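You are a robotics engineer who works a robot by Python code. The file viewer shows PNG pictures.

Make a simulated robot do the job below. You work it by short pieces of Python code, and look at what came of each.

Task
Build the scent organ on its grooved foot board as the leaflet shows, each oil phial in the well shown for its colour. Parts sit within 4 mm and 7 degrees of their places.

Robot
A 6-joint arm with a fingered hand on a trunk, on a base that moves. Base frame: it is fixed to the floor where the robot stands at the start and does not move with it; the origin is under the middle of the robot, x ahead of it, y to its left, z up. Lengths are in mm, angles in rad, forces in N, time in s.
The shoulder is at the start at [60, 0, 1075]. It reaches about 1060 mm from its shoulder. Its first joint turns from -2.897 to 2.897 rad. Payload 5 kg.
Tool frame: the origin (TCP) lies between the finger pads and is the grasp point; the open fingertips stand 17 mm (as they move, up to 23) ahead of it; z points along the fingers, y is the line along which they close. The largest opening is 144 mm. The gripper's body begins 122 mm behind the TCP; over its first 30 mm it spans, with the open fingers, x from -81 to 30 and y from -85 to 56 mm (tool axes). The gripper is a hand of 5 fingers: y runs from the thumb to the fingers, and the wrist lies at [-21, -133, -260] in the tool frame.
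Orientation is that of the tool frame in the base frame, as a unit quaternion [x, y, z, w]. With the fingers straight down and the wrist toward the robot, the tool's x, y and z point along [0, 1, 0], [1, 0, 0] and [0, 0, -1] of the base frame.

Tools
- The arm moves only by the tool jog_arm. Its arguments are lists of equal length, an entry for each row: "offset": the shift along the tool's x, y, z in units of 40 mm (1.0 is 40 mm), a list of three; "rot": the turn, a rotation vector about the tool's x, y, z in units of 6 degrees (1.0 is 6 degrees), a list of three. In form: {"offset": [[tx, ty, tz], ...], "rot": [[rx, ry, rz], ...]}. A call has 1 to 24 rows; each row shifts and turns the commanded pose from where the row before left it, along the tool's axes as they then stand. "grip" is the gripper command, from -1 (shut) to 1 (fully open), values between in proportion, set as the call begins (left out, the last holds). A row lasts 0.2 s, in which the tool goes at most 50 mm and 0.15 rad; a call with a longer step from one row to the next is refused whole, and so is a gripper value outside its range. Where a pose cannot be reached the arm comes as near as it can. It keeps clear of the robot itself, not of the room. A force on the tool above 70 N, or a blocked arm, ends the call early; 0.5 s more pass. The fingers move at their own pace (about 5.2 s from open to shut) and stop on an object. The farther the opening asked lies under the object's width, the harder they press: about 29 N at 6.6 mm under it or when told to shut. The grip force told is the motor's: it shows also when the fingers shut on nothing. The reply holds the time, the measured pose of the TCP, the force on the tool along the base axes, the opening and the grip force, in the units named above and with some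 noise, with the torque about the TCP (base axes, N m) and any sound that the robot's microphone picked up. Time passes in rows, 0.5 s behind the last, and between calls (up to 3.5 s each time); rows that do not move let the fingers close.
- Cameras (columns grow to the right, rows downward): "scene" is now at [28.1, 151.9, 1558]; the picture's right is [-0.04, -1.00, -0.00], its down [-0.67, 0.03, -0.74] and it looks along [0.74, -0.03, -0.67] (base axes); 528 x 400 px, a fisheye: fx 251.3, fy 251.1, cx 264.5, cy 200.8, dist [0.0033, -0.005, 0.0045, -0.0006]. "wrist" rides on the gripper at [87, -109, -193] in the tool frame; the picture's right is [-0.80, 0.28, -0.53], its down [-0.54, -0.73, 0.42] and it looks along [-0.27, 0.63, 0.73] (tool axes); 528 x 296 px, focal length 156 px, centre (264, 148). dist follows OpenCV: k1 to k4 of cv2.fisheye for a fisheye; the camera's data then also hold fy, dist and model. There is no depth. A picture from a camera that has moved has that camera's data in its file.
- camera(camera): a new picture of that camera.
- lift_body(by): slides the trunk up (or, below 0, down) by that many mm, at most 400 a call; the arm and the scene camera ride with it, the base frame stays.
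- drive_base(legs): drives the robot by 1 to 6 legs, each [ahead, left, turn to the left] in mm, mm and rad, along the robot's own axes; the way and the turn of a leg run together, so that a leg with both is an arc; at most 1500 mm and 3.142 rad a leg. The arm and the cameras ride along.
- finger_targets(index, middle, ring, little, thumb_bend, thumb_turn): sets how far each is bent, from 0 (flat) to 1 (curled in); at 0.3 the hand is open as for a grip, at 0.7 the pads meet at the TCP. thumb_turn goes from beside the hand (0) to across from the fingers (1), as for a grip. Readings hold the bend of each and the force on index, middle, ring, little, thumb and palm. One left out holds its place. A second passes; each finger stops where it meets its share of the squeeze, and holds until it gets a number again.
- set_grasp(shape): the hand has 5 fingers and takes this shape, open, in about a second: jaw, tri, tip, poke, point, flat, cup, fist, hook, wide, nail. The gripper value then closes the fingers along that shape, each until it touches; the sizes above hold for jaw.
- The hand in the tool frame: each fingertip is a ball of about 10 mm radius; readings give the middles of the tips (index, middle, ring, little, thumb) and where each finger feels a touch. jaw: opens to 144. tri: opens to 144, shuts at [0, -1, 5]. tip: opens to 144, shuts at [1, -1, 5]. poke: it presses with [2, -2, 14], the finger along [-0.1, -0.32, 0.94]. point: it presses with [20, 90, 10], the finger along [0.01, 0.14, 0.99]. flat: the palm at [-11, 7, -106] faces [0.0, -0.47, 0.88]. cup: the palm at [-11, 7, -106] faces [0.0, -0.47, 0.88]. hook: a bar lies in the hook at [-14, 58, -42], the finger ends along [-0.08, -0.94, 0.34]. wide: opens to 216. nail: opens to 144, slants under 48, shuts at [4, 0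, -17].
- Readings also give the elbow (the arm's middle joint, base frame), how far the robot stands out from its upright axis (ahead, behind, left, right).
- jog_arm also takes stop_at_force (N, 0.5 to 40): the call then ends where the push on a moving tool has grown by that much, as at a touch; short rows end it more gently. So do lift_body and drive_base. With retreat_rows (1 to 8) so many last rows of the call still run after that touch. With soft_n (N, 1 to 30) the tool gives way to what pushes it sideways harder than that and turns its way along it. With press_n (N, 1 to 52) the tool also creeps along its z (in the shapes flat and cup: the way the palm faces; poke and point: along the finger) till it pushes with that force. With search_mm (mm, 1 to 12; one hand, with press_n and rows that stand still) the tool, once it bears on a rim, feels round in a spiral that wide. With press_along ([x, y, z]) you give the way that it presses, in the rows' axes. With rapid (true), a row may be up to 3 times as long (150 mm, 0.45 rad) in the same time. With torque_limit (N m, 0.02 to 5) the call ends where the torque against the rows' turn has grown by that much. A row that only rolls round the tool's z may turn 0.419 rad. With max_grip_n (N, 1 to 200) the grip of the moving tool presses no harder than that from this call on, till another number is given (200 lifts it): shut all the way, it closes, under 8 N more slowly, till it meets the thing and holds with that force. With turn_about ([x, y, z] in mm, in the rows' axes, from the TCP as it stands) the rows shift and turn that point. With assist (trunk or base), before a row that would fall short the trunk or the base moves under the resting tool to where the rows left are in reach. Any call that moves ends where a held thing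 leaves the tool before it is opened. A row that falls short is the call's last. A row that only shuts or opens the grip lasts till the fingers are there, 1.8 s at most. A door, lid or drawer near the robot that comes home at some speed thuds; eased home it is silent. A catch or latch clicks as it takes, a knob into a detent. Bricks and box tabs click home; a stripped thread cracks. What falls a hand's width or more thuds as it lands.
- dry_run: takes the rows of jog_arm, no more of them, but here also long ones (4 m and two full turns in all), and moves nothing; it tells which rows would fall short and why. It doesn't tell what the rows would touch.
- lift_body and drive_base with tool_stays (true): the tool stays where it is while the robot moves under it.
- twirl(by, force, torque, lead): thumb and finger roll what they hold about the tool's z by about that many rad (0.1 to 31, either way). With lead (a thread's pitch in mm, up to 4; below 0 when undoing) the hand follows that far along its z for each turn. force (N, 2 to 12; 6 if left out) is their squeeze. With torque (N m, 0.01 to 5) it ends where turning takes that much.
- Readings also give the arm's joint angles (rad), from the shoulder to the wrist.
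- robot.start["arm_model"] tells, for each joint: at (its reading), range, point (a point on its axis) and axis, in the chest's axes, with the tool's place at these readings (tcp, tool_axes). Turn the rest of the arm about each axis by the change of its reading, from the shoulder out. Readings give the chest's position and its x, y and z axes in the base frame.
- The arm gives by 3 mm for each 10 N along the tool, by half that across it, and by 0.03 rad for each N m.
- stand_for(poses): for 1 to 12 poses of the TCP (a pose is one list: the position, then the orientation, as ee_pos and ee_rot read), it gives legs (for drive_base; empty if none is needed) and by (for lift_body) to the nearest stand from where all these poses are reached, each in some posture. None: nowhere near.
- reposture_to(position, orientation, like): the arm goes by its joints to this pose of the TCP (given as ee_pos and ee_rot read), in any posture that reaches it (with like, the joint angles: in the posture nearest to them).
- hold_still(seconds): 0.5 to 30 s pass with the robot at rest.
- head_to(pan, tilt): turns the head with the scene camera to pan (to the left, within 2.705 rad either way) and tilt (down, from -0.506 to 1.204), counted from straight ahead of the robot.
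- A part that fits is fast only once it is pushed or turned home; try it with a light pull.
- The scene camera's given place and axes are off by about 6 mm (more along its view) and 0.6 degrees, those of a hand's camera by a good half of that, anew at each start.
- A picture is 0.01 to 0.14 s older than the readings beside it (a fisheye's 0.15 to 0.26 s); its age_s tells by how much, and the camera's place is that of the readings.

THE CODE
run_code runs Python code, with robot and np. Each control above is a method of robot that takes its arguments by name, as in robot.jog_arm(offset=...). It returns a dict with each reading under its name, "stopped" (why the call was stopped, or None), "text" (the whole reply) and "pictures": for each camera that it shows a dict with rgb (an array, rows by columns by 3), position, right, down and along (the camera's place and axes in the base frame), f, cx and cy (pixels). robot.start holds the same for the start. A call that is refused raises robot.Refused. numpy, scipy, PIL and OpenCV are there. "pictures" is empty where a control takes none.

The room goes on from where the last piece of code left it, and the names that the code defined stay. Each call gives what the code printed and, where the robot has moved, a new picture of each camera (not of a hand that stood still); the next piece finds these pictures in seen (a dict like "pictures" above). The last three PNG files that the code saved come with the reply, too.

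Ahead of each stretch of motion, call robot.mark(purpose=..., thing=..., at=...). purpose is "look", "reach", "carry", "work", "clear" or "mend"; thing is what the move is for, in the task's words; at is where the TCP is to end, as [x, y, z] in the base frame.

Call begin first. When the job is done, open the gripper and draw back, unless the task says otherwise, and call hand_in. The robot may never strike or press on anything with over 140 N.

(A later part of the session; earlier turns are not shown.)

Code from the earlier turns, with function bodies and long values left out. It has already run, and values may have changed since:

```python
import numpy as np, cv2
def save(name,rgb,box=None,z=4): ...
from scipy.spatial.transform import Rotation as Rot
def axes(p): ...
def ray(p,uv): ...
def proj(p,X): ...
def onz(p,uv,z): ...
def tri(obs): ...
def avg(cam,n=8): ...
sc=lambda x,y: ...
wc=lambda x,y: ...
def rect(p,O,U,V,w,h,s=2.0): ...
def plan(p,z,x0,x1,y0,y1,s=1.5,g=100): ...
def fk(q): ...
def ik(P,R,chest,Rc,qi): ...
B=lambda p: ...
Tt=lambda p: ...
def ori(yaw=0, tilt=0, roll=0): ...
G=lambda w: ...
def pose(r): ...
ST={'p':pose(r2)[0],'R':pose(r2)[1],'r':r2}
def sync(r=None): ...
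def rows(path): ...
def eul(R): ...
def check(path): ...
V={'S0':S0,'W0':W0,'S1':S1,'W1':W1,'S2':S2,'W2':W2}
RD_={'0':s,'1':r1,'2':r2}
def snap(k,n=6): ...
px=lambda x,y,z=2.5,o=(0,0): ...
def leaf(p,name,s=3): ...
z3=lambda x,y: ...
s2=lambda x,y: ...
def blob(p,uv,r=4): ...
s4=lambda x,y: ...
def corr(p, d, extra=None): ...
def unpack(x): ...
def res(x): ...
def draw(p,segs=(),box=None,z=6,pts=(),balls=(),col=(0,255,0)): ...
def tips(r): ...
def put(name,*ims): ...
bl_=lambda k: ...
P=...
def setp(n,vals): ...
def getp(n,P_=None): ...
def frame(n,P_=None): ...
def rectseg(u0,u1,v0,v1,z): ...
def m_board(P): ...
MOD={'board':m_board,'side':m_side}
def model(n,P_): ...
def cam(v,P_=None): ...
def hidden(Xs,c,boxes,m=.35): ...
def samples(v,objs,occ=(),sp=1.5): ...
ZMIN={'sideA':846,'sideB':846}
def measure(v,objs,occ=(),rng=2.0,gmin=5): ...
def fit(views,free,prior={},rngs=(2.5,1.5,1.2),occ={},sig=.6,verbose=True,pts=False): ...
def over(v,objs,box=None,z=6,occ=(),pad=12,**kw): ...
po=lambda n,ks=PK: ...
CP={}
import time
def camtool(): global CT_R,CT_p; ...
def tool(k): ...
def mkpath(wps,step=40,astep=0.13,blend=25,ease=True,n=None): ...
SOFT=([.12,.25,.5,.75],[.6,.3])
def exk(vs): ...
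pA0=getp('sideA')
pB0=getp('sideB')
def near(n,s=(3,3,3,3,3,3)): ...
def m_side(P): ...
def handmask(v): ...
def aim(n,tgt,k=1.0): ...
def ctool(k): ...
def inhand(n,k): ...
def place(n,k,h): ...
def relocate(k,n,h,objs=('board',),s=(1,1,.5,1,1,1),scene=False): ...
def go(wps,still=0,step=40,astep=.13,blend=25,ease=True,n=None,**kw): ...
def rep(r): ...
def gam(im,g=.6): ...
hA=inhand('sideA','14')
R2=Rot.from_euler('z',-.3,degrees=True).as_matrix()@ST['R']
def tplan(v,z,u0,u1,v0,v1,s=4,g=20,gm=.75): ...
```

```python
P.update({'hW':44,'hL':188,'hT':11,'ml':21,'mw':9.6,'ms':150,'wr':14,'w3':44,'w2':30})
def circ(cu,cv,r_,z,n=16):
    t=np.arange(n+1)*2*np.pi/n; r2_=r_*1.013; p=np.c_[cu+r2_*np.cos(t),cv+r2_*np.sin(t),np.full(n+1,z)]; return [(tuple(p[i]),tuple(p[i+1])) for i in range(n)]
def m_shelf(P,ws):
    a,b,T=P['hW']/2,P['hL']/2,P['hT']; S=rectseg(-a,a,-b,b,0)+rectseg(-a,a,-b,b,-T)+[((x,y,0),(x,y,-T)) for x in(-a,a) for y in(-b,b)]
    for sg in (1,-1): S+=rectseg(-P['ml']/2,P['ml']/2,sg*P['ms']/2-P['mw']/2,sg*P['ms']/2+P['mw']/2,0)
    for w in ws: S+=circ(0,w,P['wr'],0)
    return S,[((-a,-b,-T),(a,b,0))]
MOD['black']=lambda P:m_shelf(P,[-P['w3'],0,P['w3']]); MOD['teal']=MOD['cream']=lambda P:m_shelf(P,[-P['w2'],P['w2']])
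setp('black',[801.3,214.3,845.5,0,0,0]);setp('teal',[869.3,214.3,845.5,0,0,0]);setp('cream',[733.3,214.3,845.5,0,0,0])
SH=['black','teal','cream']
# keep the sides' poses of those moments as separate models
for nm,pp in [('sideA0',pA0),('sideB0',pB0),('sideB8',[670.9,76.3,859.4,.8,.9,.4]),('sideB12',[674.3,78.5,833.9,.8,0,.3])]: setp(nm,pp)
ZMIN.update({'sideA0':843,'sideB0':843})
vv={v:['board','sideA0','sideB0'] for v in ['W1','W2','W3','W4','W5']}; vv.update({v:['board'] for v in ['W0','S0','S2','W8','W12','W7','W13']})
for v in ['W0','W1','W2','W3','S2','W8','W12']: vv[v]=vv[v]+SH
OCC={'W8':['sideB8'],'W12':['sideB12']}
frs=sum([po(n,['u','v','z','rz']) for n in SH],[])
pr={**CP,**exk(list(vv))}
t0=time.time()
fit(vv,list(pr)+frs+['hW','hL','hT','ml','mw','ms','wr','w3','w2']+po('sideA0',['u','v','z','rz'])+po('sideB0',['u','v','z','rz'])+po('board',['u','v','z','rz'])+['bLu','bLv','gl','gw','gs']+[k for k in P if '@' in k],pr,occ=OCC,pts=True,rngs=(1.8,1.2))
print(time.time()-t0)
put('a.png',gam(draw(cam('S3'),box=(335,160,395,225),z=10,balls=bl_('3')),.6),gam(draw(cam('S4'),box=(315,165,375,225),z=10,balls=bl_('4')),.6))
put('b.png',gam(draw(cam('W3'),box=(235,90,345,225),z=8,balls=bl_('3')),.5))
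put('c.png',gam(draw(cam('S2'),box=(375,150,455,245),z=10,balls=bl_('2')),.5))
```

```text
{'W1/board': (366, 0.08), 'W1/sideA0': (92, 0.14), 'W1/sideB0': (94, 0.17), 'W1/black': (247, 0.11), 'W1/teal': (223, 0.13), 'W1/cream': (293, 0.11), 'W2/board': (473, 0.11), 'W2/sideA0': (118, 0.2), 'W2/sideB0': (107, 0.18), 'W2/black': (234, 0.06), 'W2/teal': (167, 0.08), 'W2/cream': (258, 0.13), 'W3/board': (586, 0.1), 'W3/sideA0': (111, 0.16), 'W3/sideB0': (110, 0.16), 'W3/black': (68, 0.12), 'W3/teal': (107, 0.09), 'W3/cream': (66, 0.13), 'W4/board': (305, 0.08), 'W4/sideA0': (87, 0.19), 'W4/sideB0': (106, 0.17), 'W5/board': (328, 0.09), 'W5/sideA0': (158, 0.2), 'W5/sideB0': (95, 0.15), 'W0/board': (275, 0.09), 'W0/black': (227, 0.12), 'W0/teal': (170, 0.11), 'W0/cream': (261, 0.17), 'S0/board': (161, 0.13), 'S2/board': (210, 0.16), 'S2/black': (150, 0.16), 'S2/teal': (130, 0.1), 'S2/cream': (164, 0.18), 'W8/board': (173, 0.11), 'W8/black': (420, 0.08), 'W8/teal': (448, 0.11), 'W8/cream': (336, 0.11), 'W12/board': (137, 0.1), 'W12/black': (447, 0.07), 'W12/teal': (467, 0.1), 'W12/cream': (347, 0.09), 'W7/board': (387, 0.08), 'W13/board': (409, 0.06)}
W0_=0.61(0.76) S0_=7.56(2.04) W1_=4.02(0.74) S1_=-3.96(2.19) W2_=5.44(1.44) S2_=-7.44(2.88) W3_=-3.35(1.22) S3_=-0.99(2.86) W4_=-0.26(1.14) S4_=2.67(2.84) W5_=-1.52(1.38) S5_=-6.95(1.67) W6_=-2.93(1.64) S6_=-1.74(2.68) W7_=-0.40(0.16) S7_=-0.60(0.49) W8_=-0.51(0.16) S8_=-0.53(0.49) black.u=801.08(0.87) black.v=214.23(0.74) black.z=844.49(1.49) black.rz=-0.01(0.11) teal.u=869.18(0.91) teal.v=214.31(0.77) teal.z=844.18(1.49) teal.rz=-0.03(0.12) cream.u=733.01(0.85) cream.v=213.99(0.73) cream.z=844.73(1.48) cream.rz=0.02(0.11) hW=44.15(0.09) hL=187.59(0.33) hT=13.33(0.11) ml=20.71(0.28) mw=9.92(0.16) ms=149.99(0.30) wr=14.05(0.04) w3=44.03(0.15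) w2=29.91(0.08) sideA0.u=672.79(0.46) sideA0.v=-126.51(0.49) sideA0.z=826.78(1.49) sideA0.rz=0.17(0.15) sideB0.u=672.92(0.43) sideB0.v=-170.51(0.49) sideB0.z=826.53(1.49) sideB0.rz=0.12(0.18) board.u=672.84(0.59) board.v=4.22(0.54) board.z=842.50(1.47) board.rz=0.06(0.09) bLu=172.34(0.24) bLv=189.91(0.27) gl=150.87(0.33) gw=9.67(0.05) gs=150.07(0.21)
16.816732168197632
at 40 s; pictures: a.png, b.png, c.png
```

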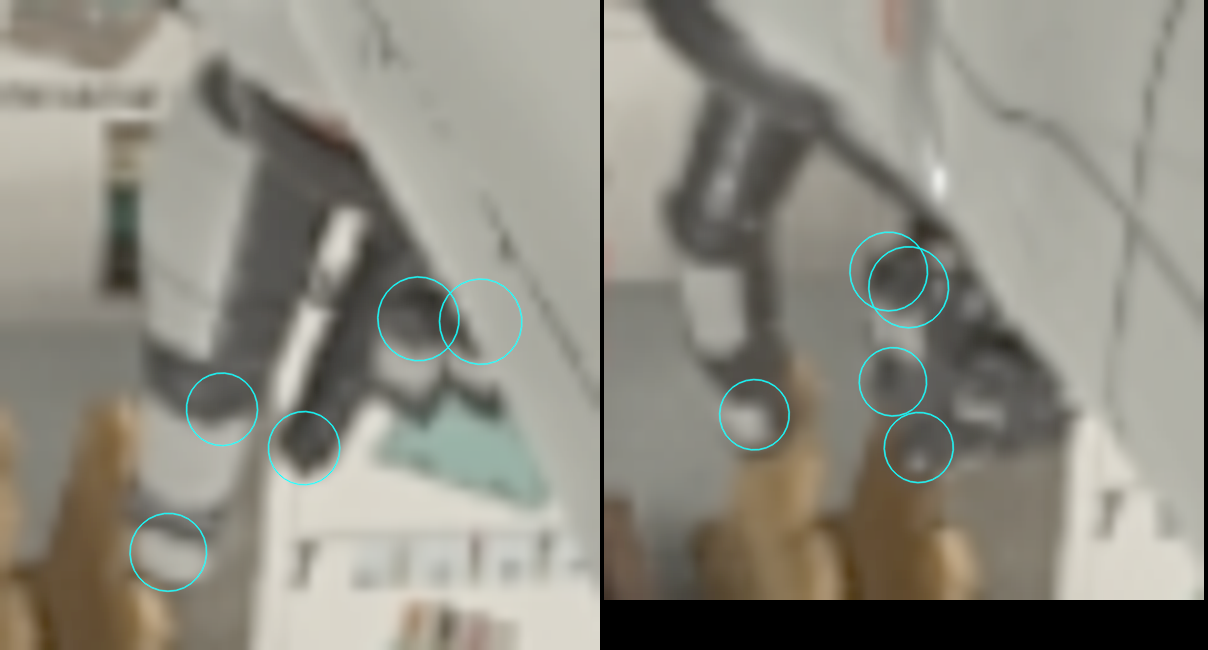

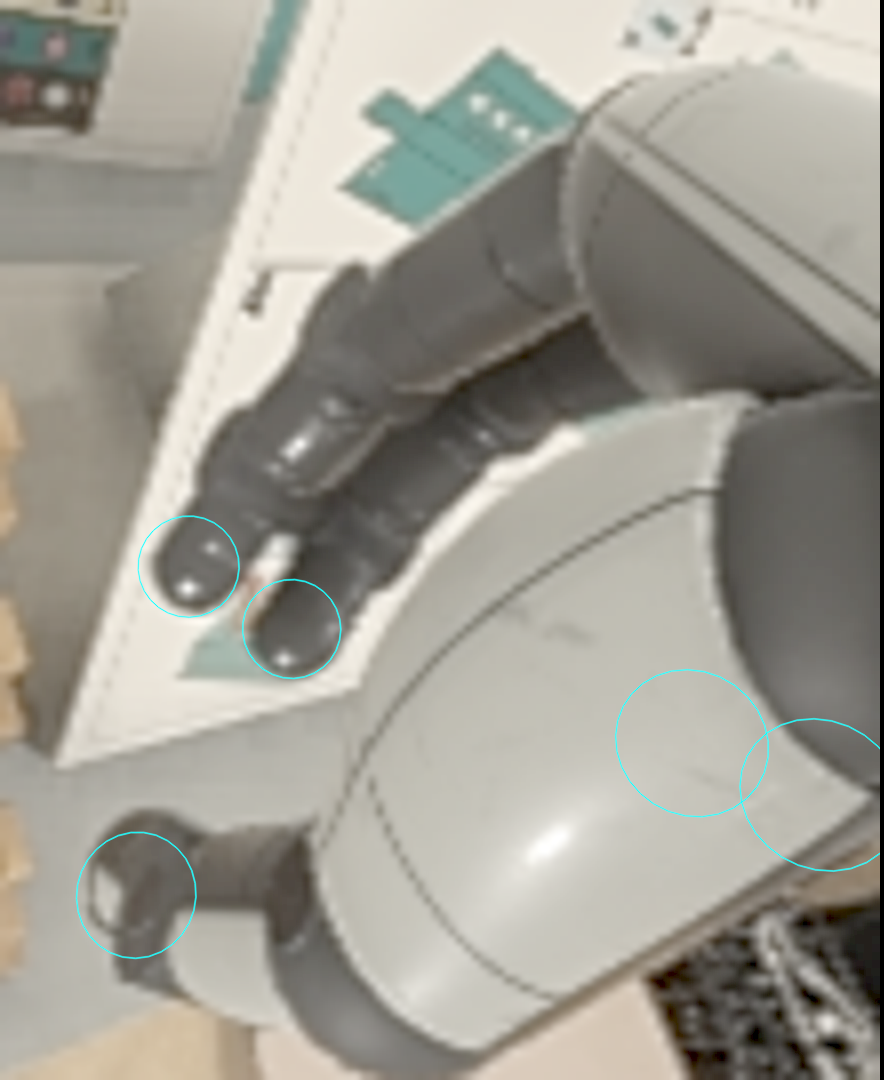

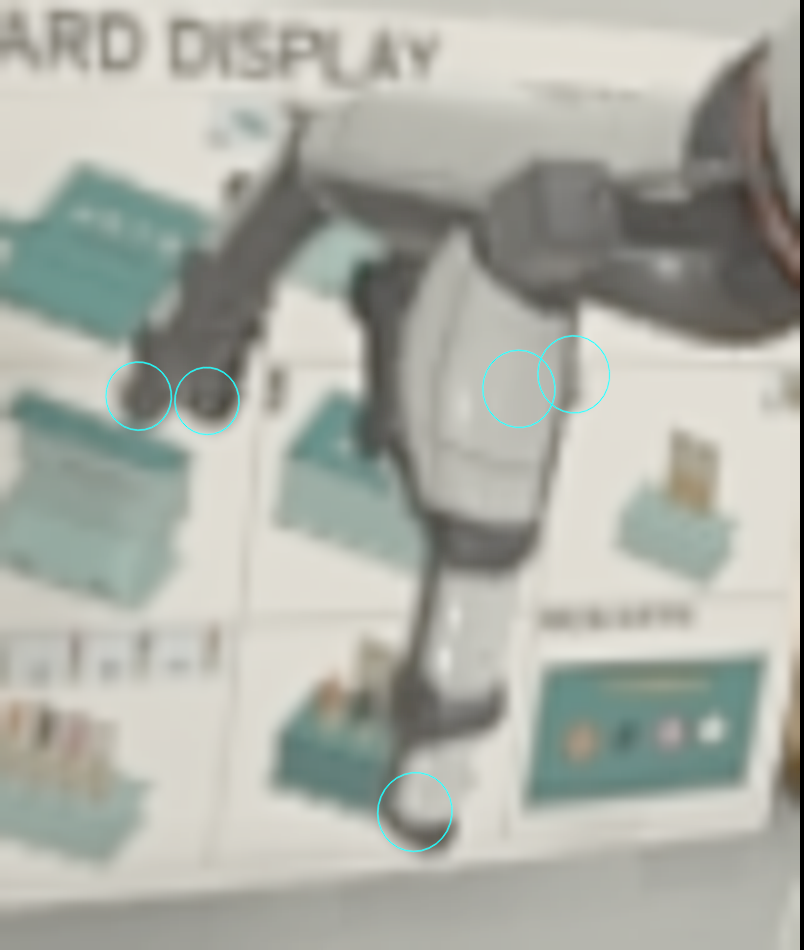

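```python
robot.mark(purpose="clear",thing="second stepped side",at=B([652,-72,958]).round().tolist())
r=go([],still=1,grip=G(22)); assert r['width']>15
r=go([([652,-72,958],None)],ease=([.3,.6],[.5])); snap('18')
robot.mark(purpose="reach",thing="black shelf",at=B([801,214,845]).round().tolist())
r=robot.set_grasp(shape='tip'); ST['r']=r; print(r['fingertips'])
wp=[([700,20,1000],ori(-58,3,14)),([785,185,960],ori(-4,1,0)),([801,213.5,915],ori(0,1,0)),([801,213.5,872],None)]
check(mkpath(wp,step=30,astep=.11,ease=([.5],[.6,.3])))
```

```text
t 41.2 TCP [663.9 -72.  887.2] ypr [-91.4    4.69  22.32] cmd [662.4 -72.2 887.5] [-91.48   4.81  22.52] F [-0.4  0.2  0.1] T [ 0.02  0.02 -0.01] w 23.4 gf 0.0
   ff [0.1, 0.0, 0.0, 0.0, 0.0, 0.0] tips [[11.5, 21.1, 6.3], [-12.8, 21.3, 5.1], [1.3, -21.9, 4.0]] q [-0.318, -0.133, 0.0, 2.299, -1.306, 1.319, 2.159]
   > mean force: [-0.11, 0.38, 0.64]
t 42.6 TCP [651.9 -72.2 956.5] ypr [-91.39   4.68  22.21] cmd [652. -72. 958.] [-91.48   4.81  22.52] F [-0.2 -1.  -0.2] T [ 0.02 -0.03 -0.01] w 23.4 gf 0.0
   ff [0.0, 0.0, 0.0, 0.0, 0.0, 0.1] tips [[11.5, 21.1, 6.3], [-12.8, 21.3, 5.1], [1.3, -21.9, 4.0]] q [-0.328, -0.253, 0.0, 2.222, -1.299, 1.48, 1.941]
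[[1.0, 80.6, 3.5], [-12.6, -7.1, -60.5], [-35.3, -10.5, -78.9], [-50.3, -11.4, -87.8], [-0.4, -81.6, 3.2]]
[656. -64. 962.] [-89.   5.  22.] [-0.34 -0.26  0.    2.21 -1.29  1.46  1.9 ] dq 0.04 e 0.0 wr [ 536.   86. 1183.]
[665. -48. 969.] [-83.   5.  20.] [-0.35 -0.26  0.    2.19 -1.27  1.42  1.81] dq 0.09 e 0.0 wr [ 536.   90. 1194.]
[673. -32. 976.] [-77.   5.  19.] [-0.35 -0.26  0.    2.16 -1.24  1.38  1.72] dq 0.09 e 0.0 wr [ 537.   93. 1205.]
[682. -15. 984.] [-71.   4.  17.] [-0.36 -0.26  0.    2.14 -1.2   1.34  1.62] dq 0.1 e 0.0 wr [ 540.   95. 1215.]
[690.   1. 991.] [-65.   4.  16.] [-0.36 -0.25  0.    2.1  -1.15  1.3   1.52] dq 0.1 e 0.0 wr [ 544.   97. 1227.]
[698.  17. 997.] [-59.   3.  14.] [-0.36 -0.24  0.    2.07 -1.1   1.25  1.42] dq 0.1 e 0.0 wr [ 550.   99. 1236.]
[707.  34. 996.] [-53.   3.  13.] [-0.37 -0.22  0.    2.04 -1.07  1.2   1.34] dq 0.07 e 0.0 wr [ 556.  106. 1237.]
[717.  52. 992.] [-47.   4.  11.] [-0.38 -0.19  0.    2.03 -1.04  1.15  1.28] dq 0.07 e 0.0 wr [ 563.  114. 1234.]
[726.  70. 988.] [-42.   4.  10.] [-0.39 -0.16  0.    2.   -1.01  1.1   1.2 ] dq 0.07 e 0.0 wr [ 571.  121. 1231.]
[735.  88. 984.] [-36.   4.   8.] [-0.4  -0.13  0.    1.98 -0.98  1.05  1.13] dq 0.08 e 0.0 wr [ 580.  129. 1229.]
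[744. 106. 979.] [-30.   4.   6.] [-0.41 -0.09  0.    1.95 -0.94  1.    1.04] dq 0.09 e 0.0 wr [ 590.  136. 1226.]
[753. 124. 975.] [-24.   3.   5.] [-0.42 -0.05  0.    1.92 -0.89  0.96  0.94] dq 0.1 e 0.0 wr [ 601.  144. 1224.]
[763. 142. 971.] [-18.   3.   3.] [-0.42 -0.01  0.    1.88 -0.84  0.92  0.84] dq 0.11 e 0.0 wr [ 613.  152. 1222.]
[772. 159. 966.] [-12.   2.   2.] [-0.43  0.03  0.    1.83 -0.78  0.89  0.72] dq 0.12 e 0.0 wr [ 626.  160. 1220.]
[781. 177. 961.] [-7.  1.  1.] [-0.43  0.08  0.    1.79 -0.71  0.86  0.6 ] dq 0.12 e 0.0 wr [ 640.  169. 1217.]
[790. 193. 946.] [-3.  1. -0.] [-0.44  0.12  0.    1.76 -0.68  0.82  0.55] dq 0.05 e 0.0 wr [ 651.  179. 1204.]
[797. 207. 924.] [-1.  1.  0.] [-0.45  0.17  0.    1.76 -0.67  0.76  0.56] dq 0.06 e 0.0 wr [ 659.  188. 1181.]
[801. 213. 898.] [0. 1. 0.] [-0.45  0.21  0.    1.79 -0.68  0.69  0.61] dq 0.06 e 0.0 wr [ 663.  192. 1155.]
[801. 214. 881.] [0. 1. 0.] [-0.45  0.22  0.    1.81 -0.7   0.65  0.66] dq 0.05 e 0.0 wr [ 663.  192. 1138.]
[801. 214. 872.] [0. 1. 0.] [-0.45  0.23  0.    1.82 -0.71  0.63  0.68] dq 0.02 e 0.0 wr [ 663.  192. 1130.]
at 44 s; pictures: scene, wrist
```

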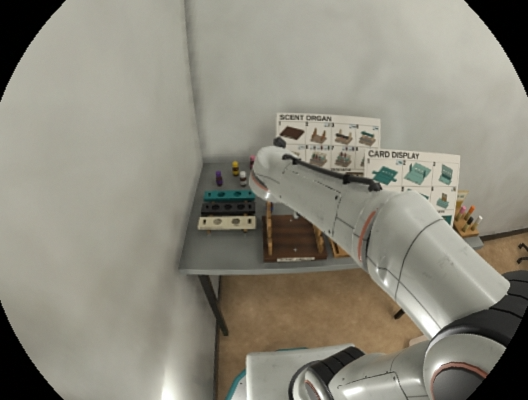

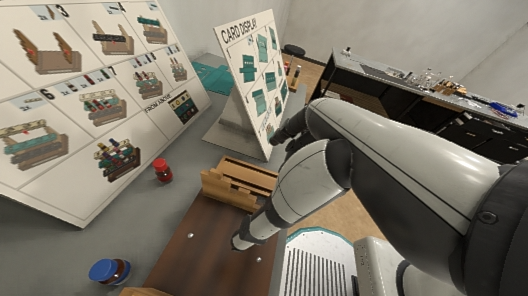

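```python
wp[-1]=([801,213.7,867],None)
r=go(wp,step=30,astep=.11,ease=([.5],[.6,.3]),grip=G(47.5),still=1); snap('19')
p_={**exk(['W19'])}
fit({'W19':SH+['board']},list(p_),p_,occ=['sideA','sideB'])
print(ctool('19')[0],[t.round(1) for t in tips(r)])
put('a.png',over('W19',SH,z=5,pad=10,balls=bl_('19')))
put('b.png',gam(draw(cam('S19'),box=(185,150,345,270),z=7,balls=bl_('19')),.8))
```

```text
t 50.5 TCP [801.6 213.7 865.9] ypr [-0.23  1.04 -0.17] cmd [801.  213.7 867. ] [0. 1. 0.] F [ 0.1 -0.   1.4] T [ 0.02 -0.    0.  ] w 45.6 gf 0.0
   ff [0.0, 0.1, 0.0, 0.0, 0.0, 0.1] tips [[1.2, 33.1, 5.5], [-13.1, -5.0, -66.7], [-0.2, -35.3, 4.2]] q [-0.456, 0.237, 0.0, 1.827, -0.73, 0.623, 0.716]
{'W19/black': (184, 0.08), 'W19/teal': (138, 0.14), 'W19/cream': (458, 0.16), 'W19/board': (73, 0.13)}

[798.526 213.694 864.35 ] [array([834.8, 214.8, 861. ]), array([795.4, 200.8, 932.5]), array([790.1, 179.3, 943.8]), array([788.4, 162.5, 953.5]), array([766.4, 213.6, 861.1])]
at 51 s; pictures: scene, wrist, a.png, b.png
```

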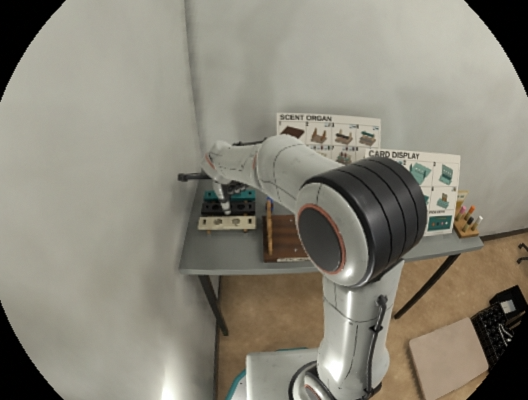

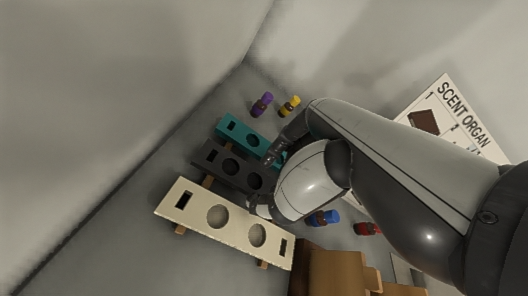

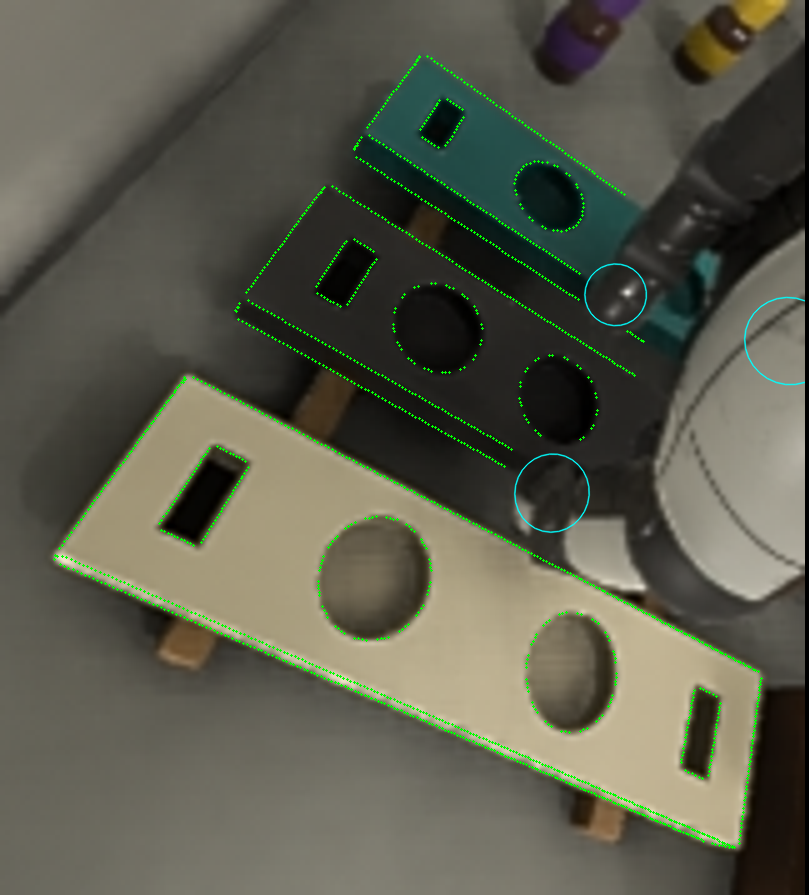

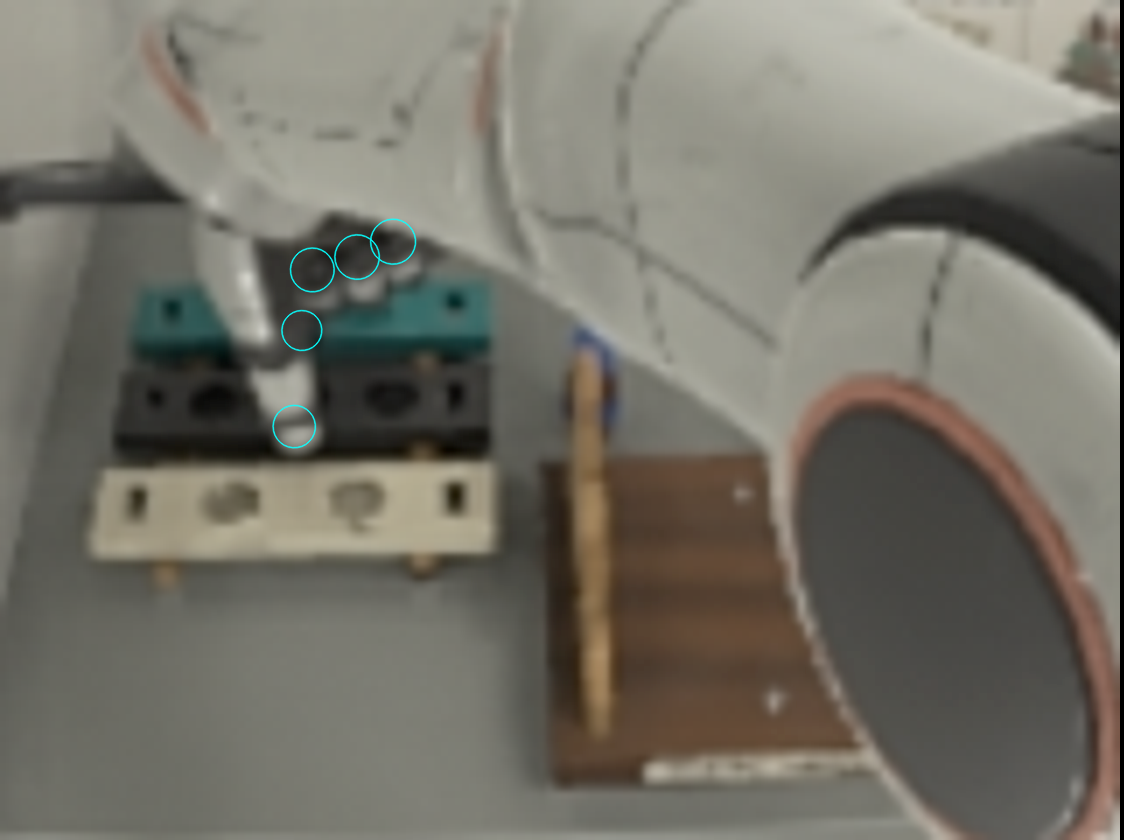

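```python
for k in RD_:
    p,R=pose(RD_[k]); w=V['W'+k]; print(k,(R.T@(w['position']-p)).round(1),Rot.from_matrix(R.T@axes(w)).as_rotvec(),(Tt(p)-tool(k)[0]).round(1),(Tt(p)-ctool(k)[0]).round(1))
vv['W19']=SH+['board']; OCC['W19']=['sideB']; vv['W18']=['board']; OCC['W18']=['sideA','sideB']
def bundle(extra=(),rngs=(1.5,1.2)):
    pr={**CP,**exk(list(vv))}
    fit(vv,list(pr)+frs+list(extra)+po('sideA0',['u','v','z','rz'])+po('sideB0',['u','v','z','rz'])+po('board',['u','v','z','rz'])+['bLu','bLv','gl','gw','gs']+[k for k in P if '@' in k],pr,occ=OCC,pts=True,rngs=rngs,verbose=False)
    print([round(P['W%d_'%i],2) for i in range(9)]); print({n:getp(n).round(2).tolist() for n in ['board']+[f[:-2] for f in frs if f.endswith('.u')]})
    print({v:np.array([P['%s:e%d'%(v,i)] for i in range(6)]).round(1).tolist() for v in vv})
bundle(['hW','hL','hT','ml','mw','ms'])
print(camtool())
print(ctool('19')[0],tool('19')[0])
```

```text
0 [  85.3 -109.2 -194.4] [-0.611  0.8    2.482] [ 0.4  1.2 -1.1] [ 0.3  1.  -1.2]
1 [  86.5 -110.2 -193.2] [-0.613  0.801  2.484] [1.2 0.3 0.1] [ 0.4  0.5 -0.1]
2 [  86.4 -108.9 -193.1] [-0.617  0.801  2.484] [-0.2  1.1 -0.3] [ 0.7  1.1 -0.2]
3 [  86.2 -109.1 -193.5] [-0.61   0.802  2.481] [-0.2  0.2 -0.2] [-0.3  0.6 -0.5]
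4 [  87.8 -108.3 -193.2] [-0.611  0.8    2.483] [-1.4  0.7  0.2] [-0.8  0.9  1.1]
5 [  87.7 -108.3 -192.2] [-0.61   0.799  2.486] [-1.7  0.3  0.8] [-1.4  0.   0.3]
6 [  86.1 -109.6 -192.7] [-0.611  0.8    2.48 ] [ 0.2 -0.4  0.6] [ 0.2 -0.4  0.6]
7 [  87.3 -110.5 -193.2] [-0.611  0.799  2.48 ] [-0.8 -1.4 -0.1] [-0.7 -0.7 -0.2]
8 [  87.1 -108.1 -194. ] [-0.61   0.801  2.485] [-0.4  0.8 -0.9] [-0.9  0.6 -0.1]
9 [  86.7 -108.7 -190.7] [-0.613  0.802  2.484] [-0.8  0.6  2.2] [-0.8 -0.8  1.9]
10 [  86.8 -109.8 -194.1] [-0.611  0.802  2.48 ] [-0.  -0.4 -1. ] [-0.4 -0.8 -0.8]
11 [  87.4 -109.6 -192.6] [-0.616  0.801  2.481] [-0.2 -0.2  0.1] [-0.9 -0.2  0.2]
12 [  87.8 -107.6 -192.5] [-0.614  0.797  2.483] [-1.   1.1  0.3] [-1.1  0.7 -0. ]
13 [  85.8 -107.9 -192.1] [-0.611  0.798  2.486] [0.2 0.6 1.6] [0.1 0.1 1.2]
14 [  87.7 -109.2 -193.9] [-0.612  0.799  2.482] [-0.8 -0.4 -0.9] [-1.3 -0.6 -1.3]
15 [  86.5 -109.  -192.7] [-0.612  0.802  2.482] [-0.1  0.4  0.4] [-0.8 -0.5 -0.1]
16 [  88.5 -108.3 -192.2] [-0.615  0.802  2.481] [-1.6  1.2 -0.1] [-2.9  0.1  0.1]
17 [  87.3 -108.3 -192.3] [-0.61   0.804  2.483] [-1.2  1.2  0.4] [-0.7  0.5  0.5]
18 [  87.1 -110.5 -194.3] [-0.607  0.801  2.483] [-1.  -1.5 -1. ] [-1.  -1.5 -1. ]
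19 [  86.5 -108.9 -192.1] [-0.61   0.803  2.483] [-0.4 -0.2  1.2] [3.1 0.  1.5]
[np.float64(-0.6), np.float64(4.31), np.float64(4.62), np.float64(-3.25), np.float64(1.39), np.float64(1.45), np.float64(-1.34), np.float64(-0.36), np.float64(-0.47)]
{'board': [674.03, 5.03, 842.18, 0.0, 0.0, -0.11], 'black': [802.97, 214.92, 844.32, 0.0, 0.0, -0.2], 'teal': [871.12, 214.79, 844.06, 0.0, 0.0, -0.19], 'cream': [734.92, 214.94, 844.42, 0.0, 0.0, -0.2]}
{'W1': [1.0, -0.0, 0.1, -0.0, -0.8, -0.4], 'W2': [-0.3, -0.1, -0.1, -0.1, 0.3, 0.1], 'W3': [0.6, -0.3, 0.4, 0.2, 0.0, -1.2], 'W4': [-0.5, -0.1, -0.7, 0.2, 0.4, -0.2], 'W5': [-0.7, 0.3, 0.4, -0.1, 0.5, 0.8], 'W0': [-0.0, 0.6, 0.1, -0.1, 0.3, 0.5], 'S0': [0.1, -0.2, 0.0, -0.2, -0.2, -0.1], 'S2': [-0.1, 0.1, 0.0, 0.2, 0.2, 0.1], 'W8': [0.7, 0.7, -0.9, 0.3, -0.2, -0.1], 'W12': [0.3, 0.8, 0.2, -0.1, -0.4, 0.9], 'W7': [-0.1, -0.6, -0.0, -0.2, 0.0, -0.4], 'W13': [-0.1, 0.6, 0.4, 0.2, -0.0, -0.1], 'W19': [-0.9, -0.4, 0.0, 0.4, -0.1, -0.0], 'W18': [0.1, -1.4, -0.0, -0.6, -0.0, -0.1]}
[0.759 0.714 0.955]
[800.907 213.371 865.004] [801.898 213.572 865.009]
at 51 s; pictures: none, as the robot has not moved
```

```python
r=go([([803.6,214.4,860],None),([803.6,214.4,845],None)],step=4,blend=2,ease=False,stop_at_force=4); snap('20',4)
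p_={**exk(['W20'])}
fit({'W20':SH+['board']},list(p_),p_,occ=['sideA','sideB'])
print(ctool('20')[0],[t.round(1) for t in tips(r)])
put('a.png',gam(over('W20',SH,z=6,pad=10,balls=bl_('20')),.7))
```

```text
t 52.1 TCP [804.3 212.2 844.6] ypr [-0.32  0.97 -0.08] cmd [803.6 214.4 845. ] [ 0.  1. -0.] F [-0.5  0.4  0.5] T [ 0.02 -0.02  0.01] w 46.1 gf 0.0
   ff [0.4, 0.0, 0.1, 0.1, 0.7, 0.0] tips [[1.2, 33.1, 5.5], [-13.1, -5.0, -66.7], [-0.2, -35.3, 4.2]] q [-0.452, 0.271, 0.0, 1.84, -0.757, 0.578, 0.773]
   > touch: [[1.0, 47.5, -1.7], -, -, -, [0.0, -42.4, 0.3]]
{'W20/black': (201, 0.73), 'W20/teal': (47, 0.12), 'W20/cream': (491, 0.15), 'W20/board': (75, 0.16)}

[805.855 212.905 843.01 ] [array([837.5, 213.2, 839.7]), array([798.1, 199.2, 911.2]), array([792.8, 177.7, 922.5]), array([791.1, 160.9, 932.2]), array([769.1, 212.2, 839.8])]
at 52 s; pictures: scene, wrist, a.png
```

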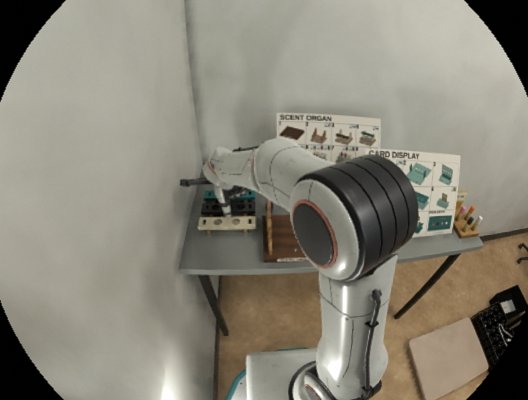

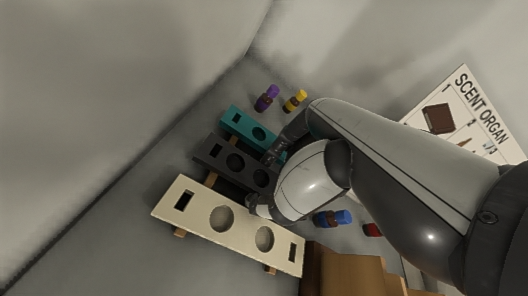

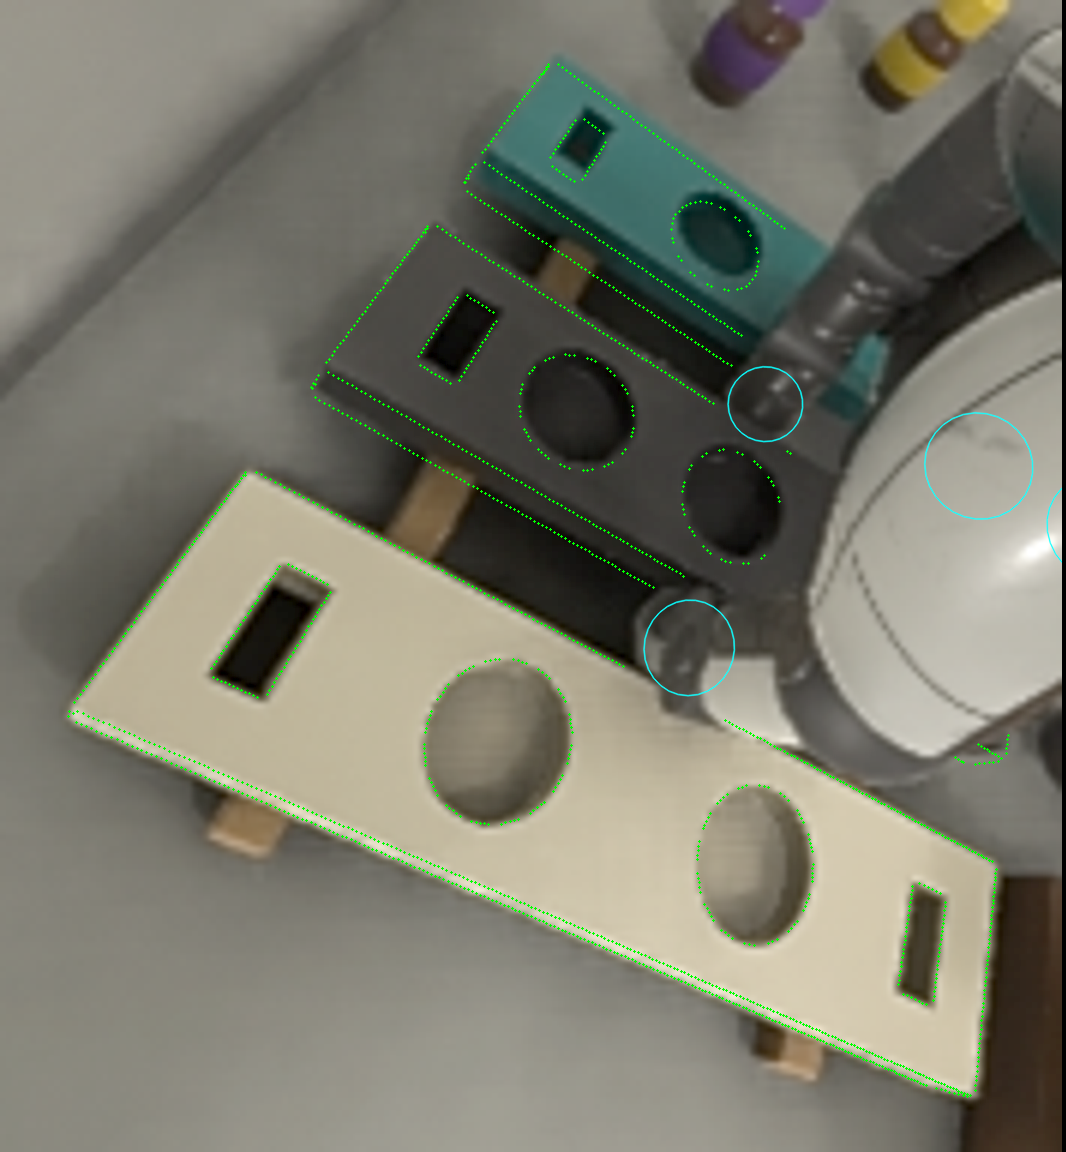

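```python
r=go([],still=1,grip=-1,max_grip_n=20); snap('21',4)
assert r['grip_force']>10 and r['width']>36
robot.mark(purpose="carry",thing="black shelf",at=B([625,3,877]).round().tolist())
hK=(tool('21')[1].T@(frame('black')[0]-tool('21')[0]),tool('21')[1].T@frame('black')[1])
wp=[([803.6,214.4,968],None),([625,3,968],None),([625,3,914],None)]
check(mkpath(wp,ease=SOFT,step=36,blend=30))
put('a.png',gam(over('W21',SH,z=6,pad=10,balls=bl_('21')),.7))
```

```text
t 53.4 TCP [804.4 212.2 844.3] ypr [-0.4   1.06 -0.01] cmd [803.6 214.4 845. ] [ 0.  1. -0.] F [-0.5  0.2  0.3] T [-0.02  0.   -0.02] w 38.3 gf 20.0
   ff [19.7, 0.1, 0.0, 0.1, 19.7, 0.0] tips [[-0.2, 28.7, 4.7], [-12.0, -4.4, -76.9], [-0.3, -29.5, 4.1]] q [-0.452, 0.271, 0.0, 1.84, -0.759, 0.576, 0.775]
   > mean force: [-0.01, -0.18, 0.31]
   > touch: [[0.5, 21.3, 5.6], -, -, -, [-0.5, -21.5, 3.9]]
[804. 214. 849.] [0. 1. 0.] [-0.45  0.26  0.    1.84 -0.74  0.58  0.75] dq 0.02 e 0.0 wr [ 666.  193. 1107.]
[804. 214. 857.] [0. 1. 0.] [-0.45  0.25  0.    1.83 -0.73  0.6   0.72] dq 0.03 e 0.0 wr [ 666.  193. 1115.]
[804. 214. 874.] [0. 1. 0.] [-0.45  0.24  0.    1.81 -0.7   0.64  0.68] dq 0.05 e 0.0 wr [ 666.  193. 1132.]
[804. 214. 899.] [0. 1. 0.] [-0.45  0.21  0.    1.77 -0.68  0.7   0.61] dq 0.07 e 0.0 wr [ 666.  193. 1157.]
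[804. 214. 933.] [0. 1. 0.] [-0.45  0.19  0.    1.72 -0.65  0.78  0.52] dq 0.08 e 0.0 wr [ 666.  193. 1191.]
[799. 209. 960.] [0. 1. 0.] [-0.45  0.15  0.    1.7  -0.63  0.84  0.46] dq 0.06 e 0.0 wr [ 661.  188. 1218.]
[783. 190. 968.] [0. 1. 0.] [-0.42  0.09  0.    1.76 -0.61  0.84  0.43] dq 0.07 e 0.0 wr [ 645.  169. 1226.]
[761. 164. 968.] [0. 1. 0.] [-0.39  0.    0.    1.85 -0.59  0.81  0.4 ] dq 0.09 e 0.0 wr [ 623.  143. 1226.]
[740. 139. 968.] [0. 1. 0.] [-0.36 -0.08  0.    1.94 -0.55  0.79  0.36] dq 0.09 e 0.0 wr [ 602.  117. 1226.]
[718. 113. 968.] [0. 1. 0.] [-0.31 -0.16  0.    2.02 -0.51  0.78  0.3 ] dq 0.08 e 0.0 wr [ 580.   92. 1226.]
[696.  87. 968.] [0. 1. 0.] [-0.26 -0.24  0.    2.09 -0.46  0.77  0.22] dq 0.08 e 0.0 wr [ 558.   66. 1226.]
[675.  62. 968.] [0. 1. 0.] [-0.21 -0.32  0.    2.16 -0.41  0.77  0.13] dq 0.09 e 0.0 wr [ 537.   40. 1226.]
[653.  36. 968.] [0. 1. 0.] [-0.14 -0.4   0.    2.22 -0.34  0.77  0.02] dq 0.11 e 0.0 wr [ 515.   15. 1226.]
[633.  13. 965.] [0. 1. 0.] [-0.07 -0.47  0.    2.28 -0.27  0.78 -0.1 ] dq 0.12 e 0.0 wr [ 495.   -9. 1223.]
[625.   3. 944.] [0. 1. 0.] [-0.03 -0.48  0.    2.34 -0.22  0.72 -0.13] dq 0.06 e 0.0 wr [ 487.  -18. 1202.]
[625.   3. 924.] [0. 1. 0.] [-0.03 -0.47  0.    2.38 -0.21  0.66 -0.11] dq 0.06 e 0.0 wr [ 487.  -18. 1182.]
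[625.   3. 914.] [0. 1. 0.] [-0.03 -0.46  0.    2.4  -0.2   0.62 -0.1 ] dq 0.03 e 0.0 wr [ 487.  -18. 1172.]
at 53 s; pictures: scene, wrist, a.png
```

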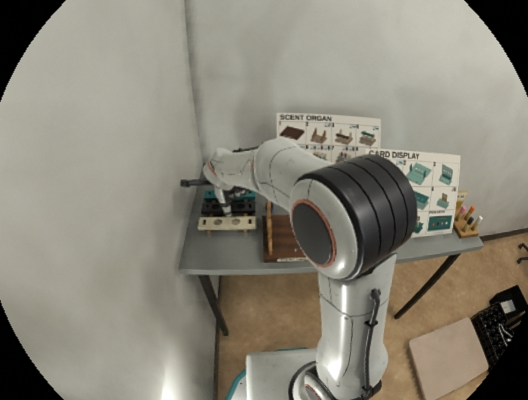

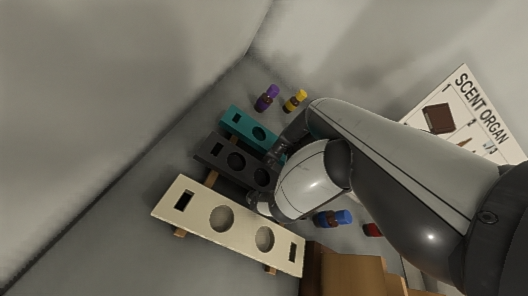

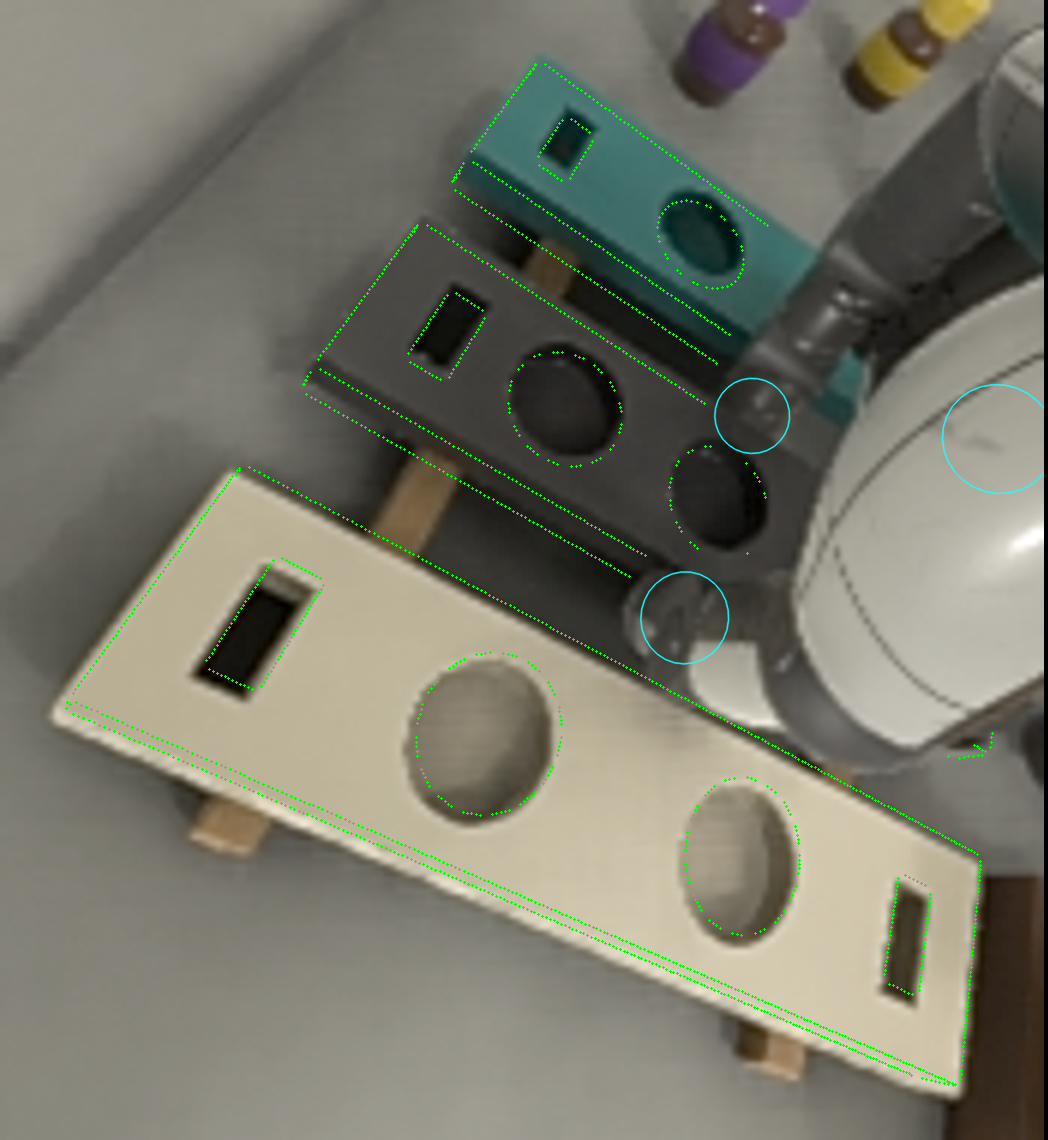

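```python
for n in SH: setp(n+'0',getp(n))
for v in vv: vv[v]=[n+'0' if n in SH else n for n in vv[v]]
frs=sum([po(n+'0',['u','v','z','rz']) for n in SH],[])
r=go([([803.6,214.4,950],None),([790,198,968],None)],ease=SOFT,step=36,blend=20); snap('22')
place('black','22',hK)
p_=near('black',(2,1.5,1.5,3,3,2)); print(getp('black')); fit({'W22':['black']},list(p_),p_)
put('a.png',gam(over('W22',SH,z=6,pad=10,balls=bl_('22')),.7))
```

```text
t 55.5 TCP [792.3 197.5 967.3] ypr [-0.4   1.06 -0.01] cmd [790. 198. 968.] [0. 1. 0.] F [ 0.1 -0.1 -0.5] T [-0.03 -0.02 -0.06] w 38.3 gf 19.7
   ff [19.1, 0.0, 0.1, 0.0, 19.0, 0.0] tips [[-0.3, 29.4, 4.5], [-12.1, -3.0, -83.5], [-0.3, -29.5, 4.1]] q [-0.435, 0.115, 0.0, 1.723, -0.63, 0.848, 0.447]
   > touch: [[-0.2, 21.9, 5.1], -, -, -, [0.2, -22.3, 3.3]]
[790.871 198.945 967.072   0.111  -0.113  -0.157]
{'W22/black': (202, 0.07)}
black.u=793.15(0.31) black.v=199.81(0.14) black.z=967.41(0.56) black.ru=-0.10(0.60) black.rv=1.37(0.58) black.rz=0.13(0.32)
at 56 s; pictures: scene, wrist, a.png
```

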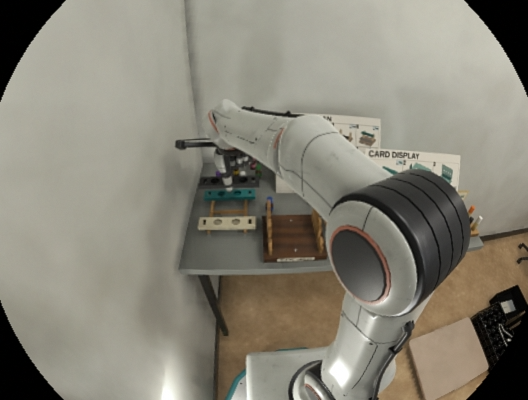

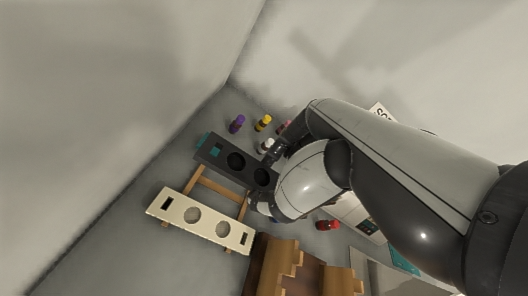

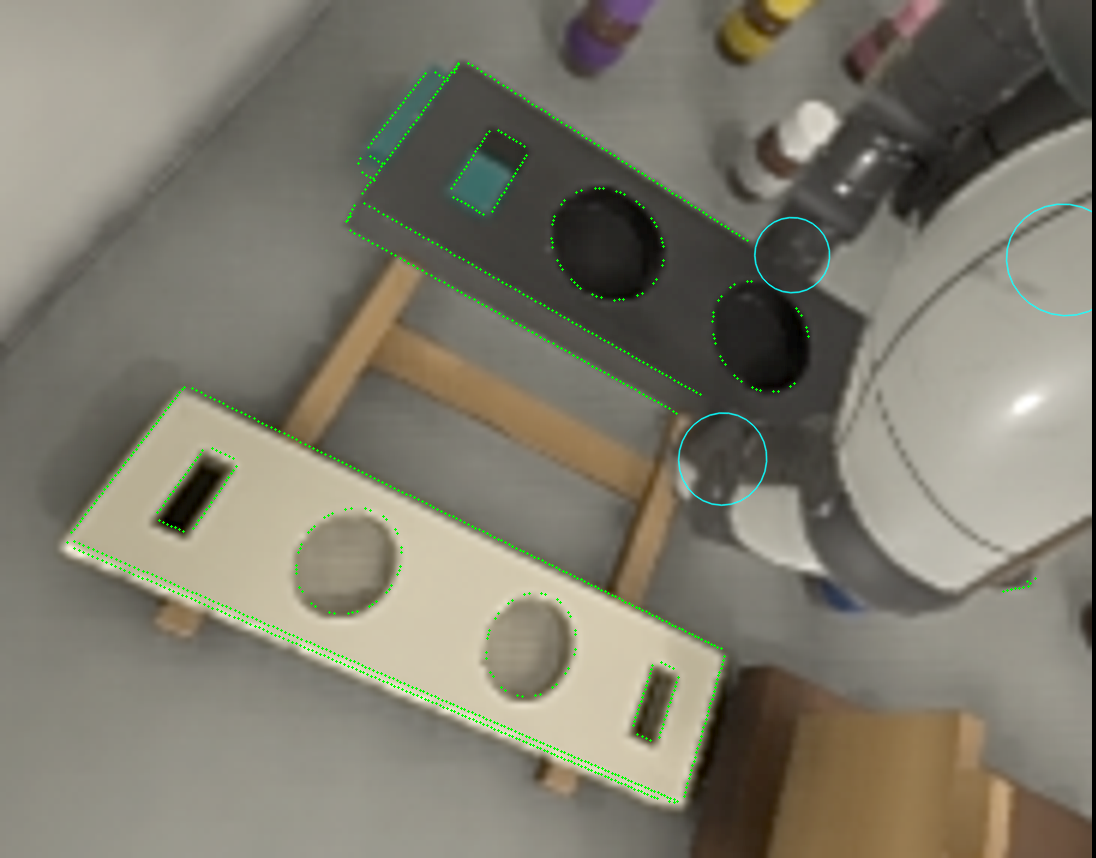

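```python
hK=inhand('black','22')
setp('sideB',[674.3,80,833.6,0,0,-.1]); setp('sideA',[674,-70,833.6,0,0,-.1]); ZMIN['sideA']=ZMIN['sideB']=844
r=go([([624,3,968],ori(0,2,0)),([624,3,910],None)],ease=([.3,.6],[.6,.3,.15]),step=36,blend=30,still=1); snap('23')
place('black','23',hK)
put('a.png',gam(over('W23',['black','board','sideA','sideB'],z=5,pad=10),.7))
put('b.png',gam(draw(cam('S23'),box=(245,185,345,270),z=10),.7))
put('c.png',gam(draw(cam('S22'),box=(190,160,345,270),z=8),.7))
```

```text
t 58.9 TCP [625.2   1.6 909.5] ypr [-0.23  2.   -0.42] cmd [624.   3. 910.] [ 0.  2. -0.] F [-1.2 -0.9 -1.4] T [-0.04 -0.03 -0.02] w 38.3 gf 19.8
   ff [19.2, 0.1, 0.0, 0.0, 19.1, 0.0] tips [[-0.3, 29.4, 4.5], [-12.1, -3.0, -83.5], [-0.3, -29.5, 4.1]] q [-0.04, -0.468, 0.0, 2.424, -0.222, 0.586, -0.058]
   > touch: [[-0.4, 22.8, 5.3], -, -, -, [-0.3, -22.3, 4.1]]
at 59 s; pictures: scene, wrist, a.png, b.png, c.png
```

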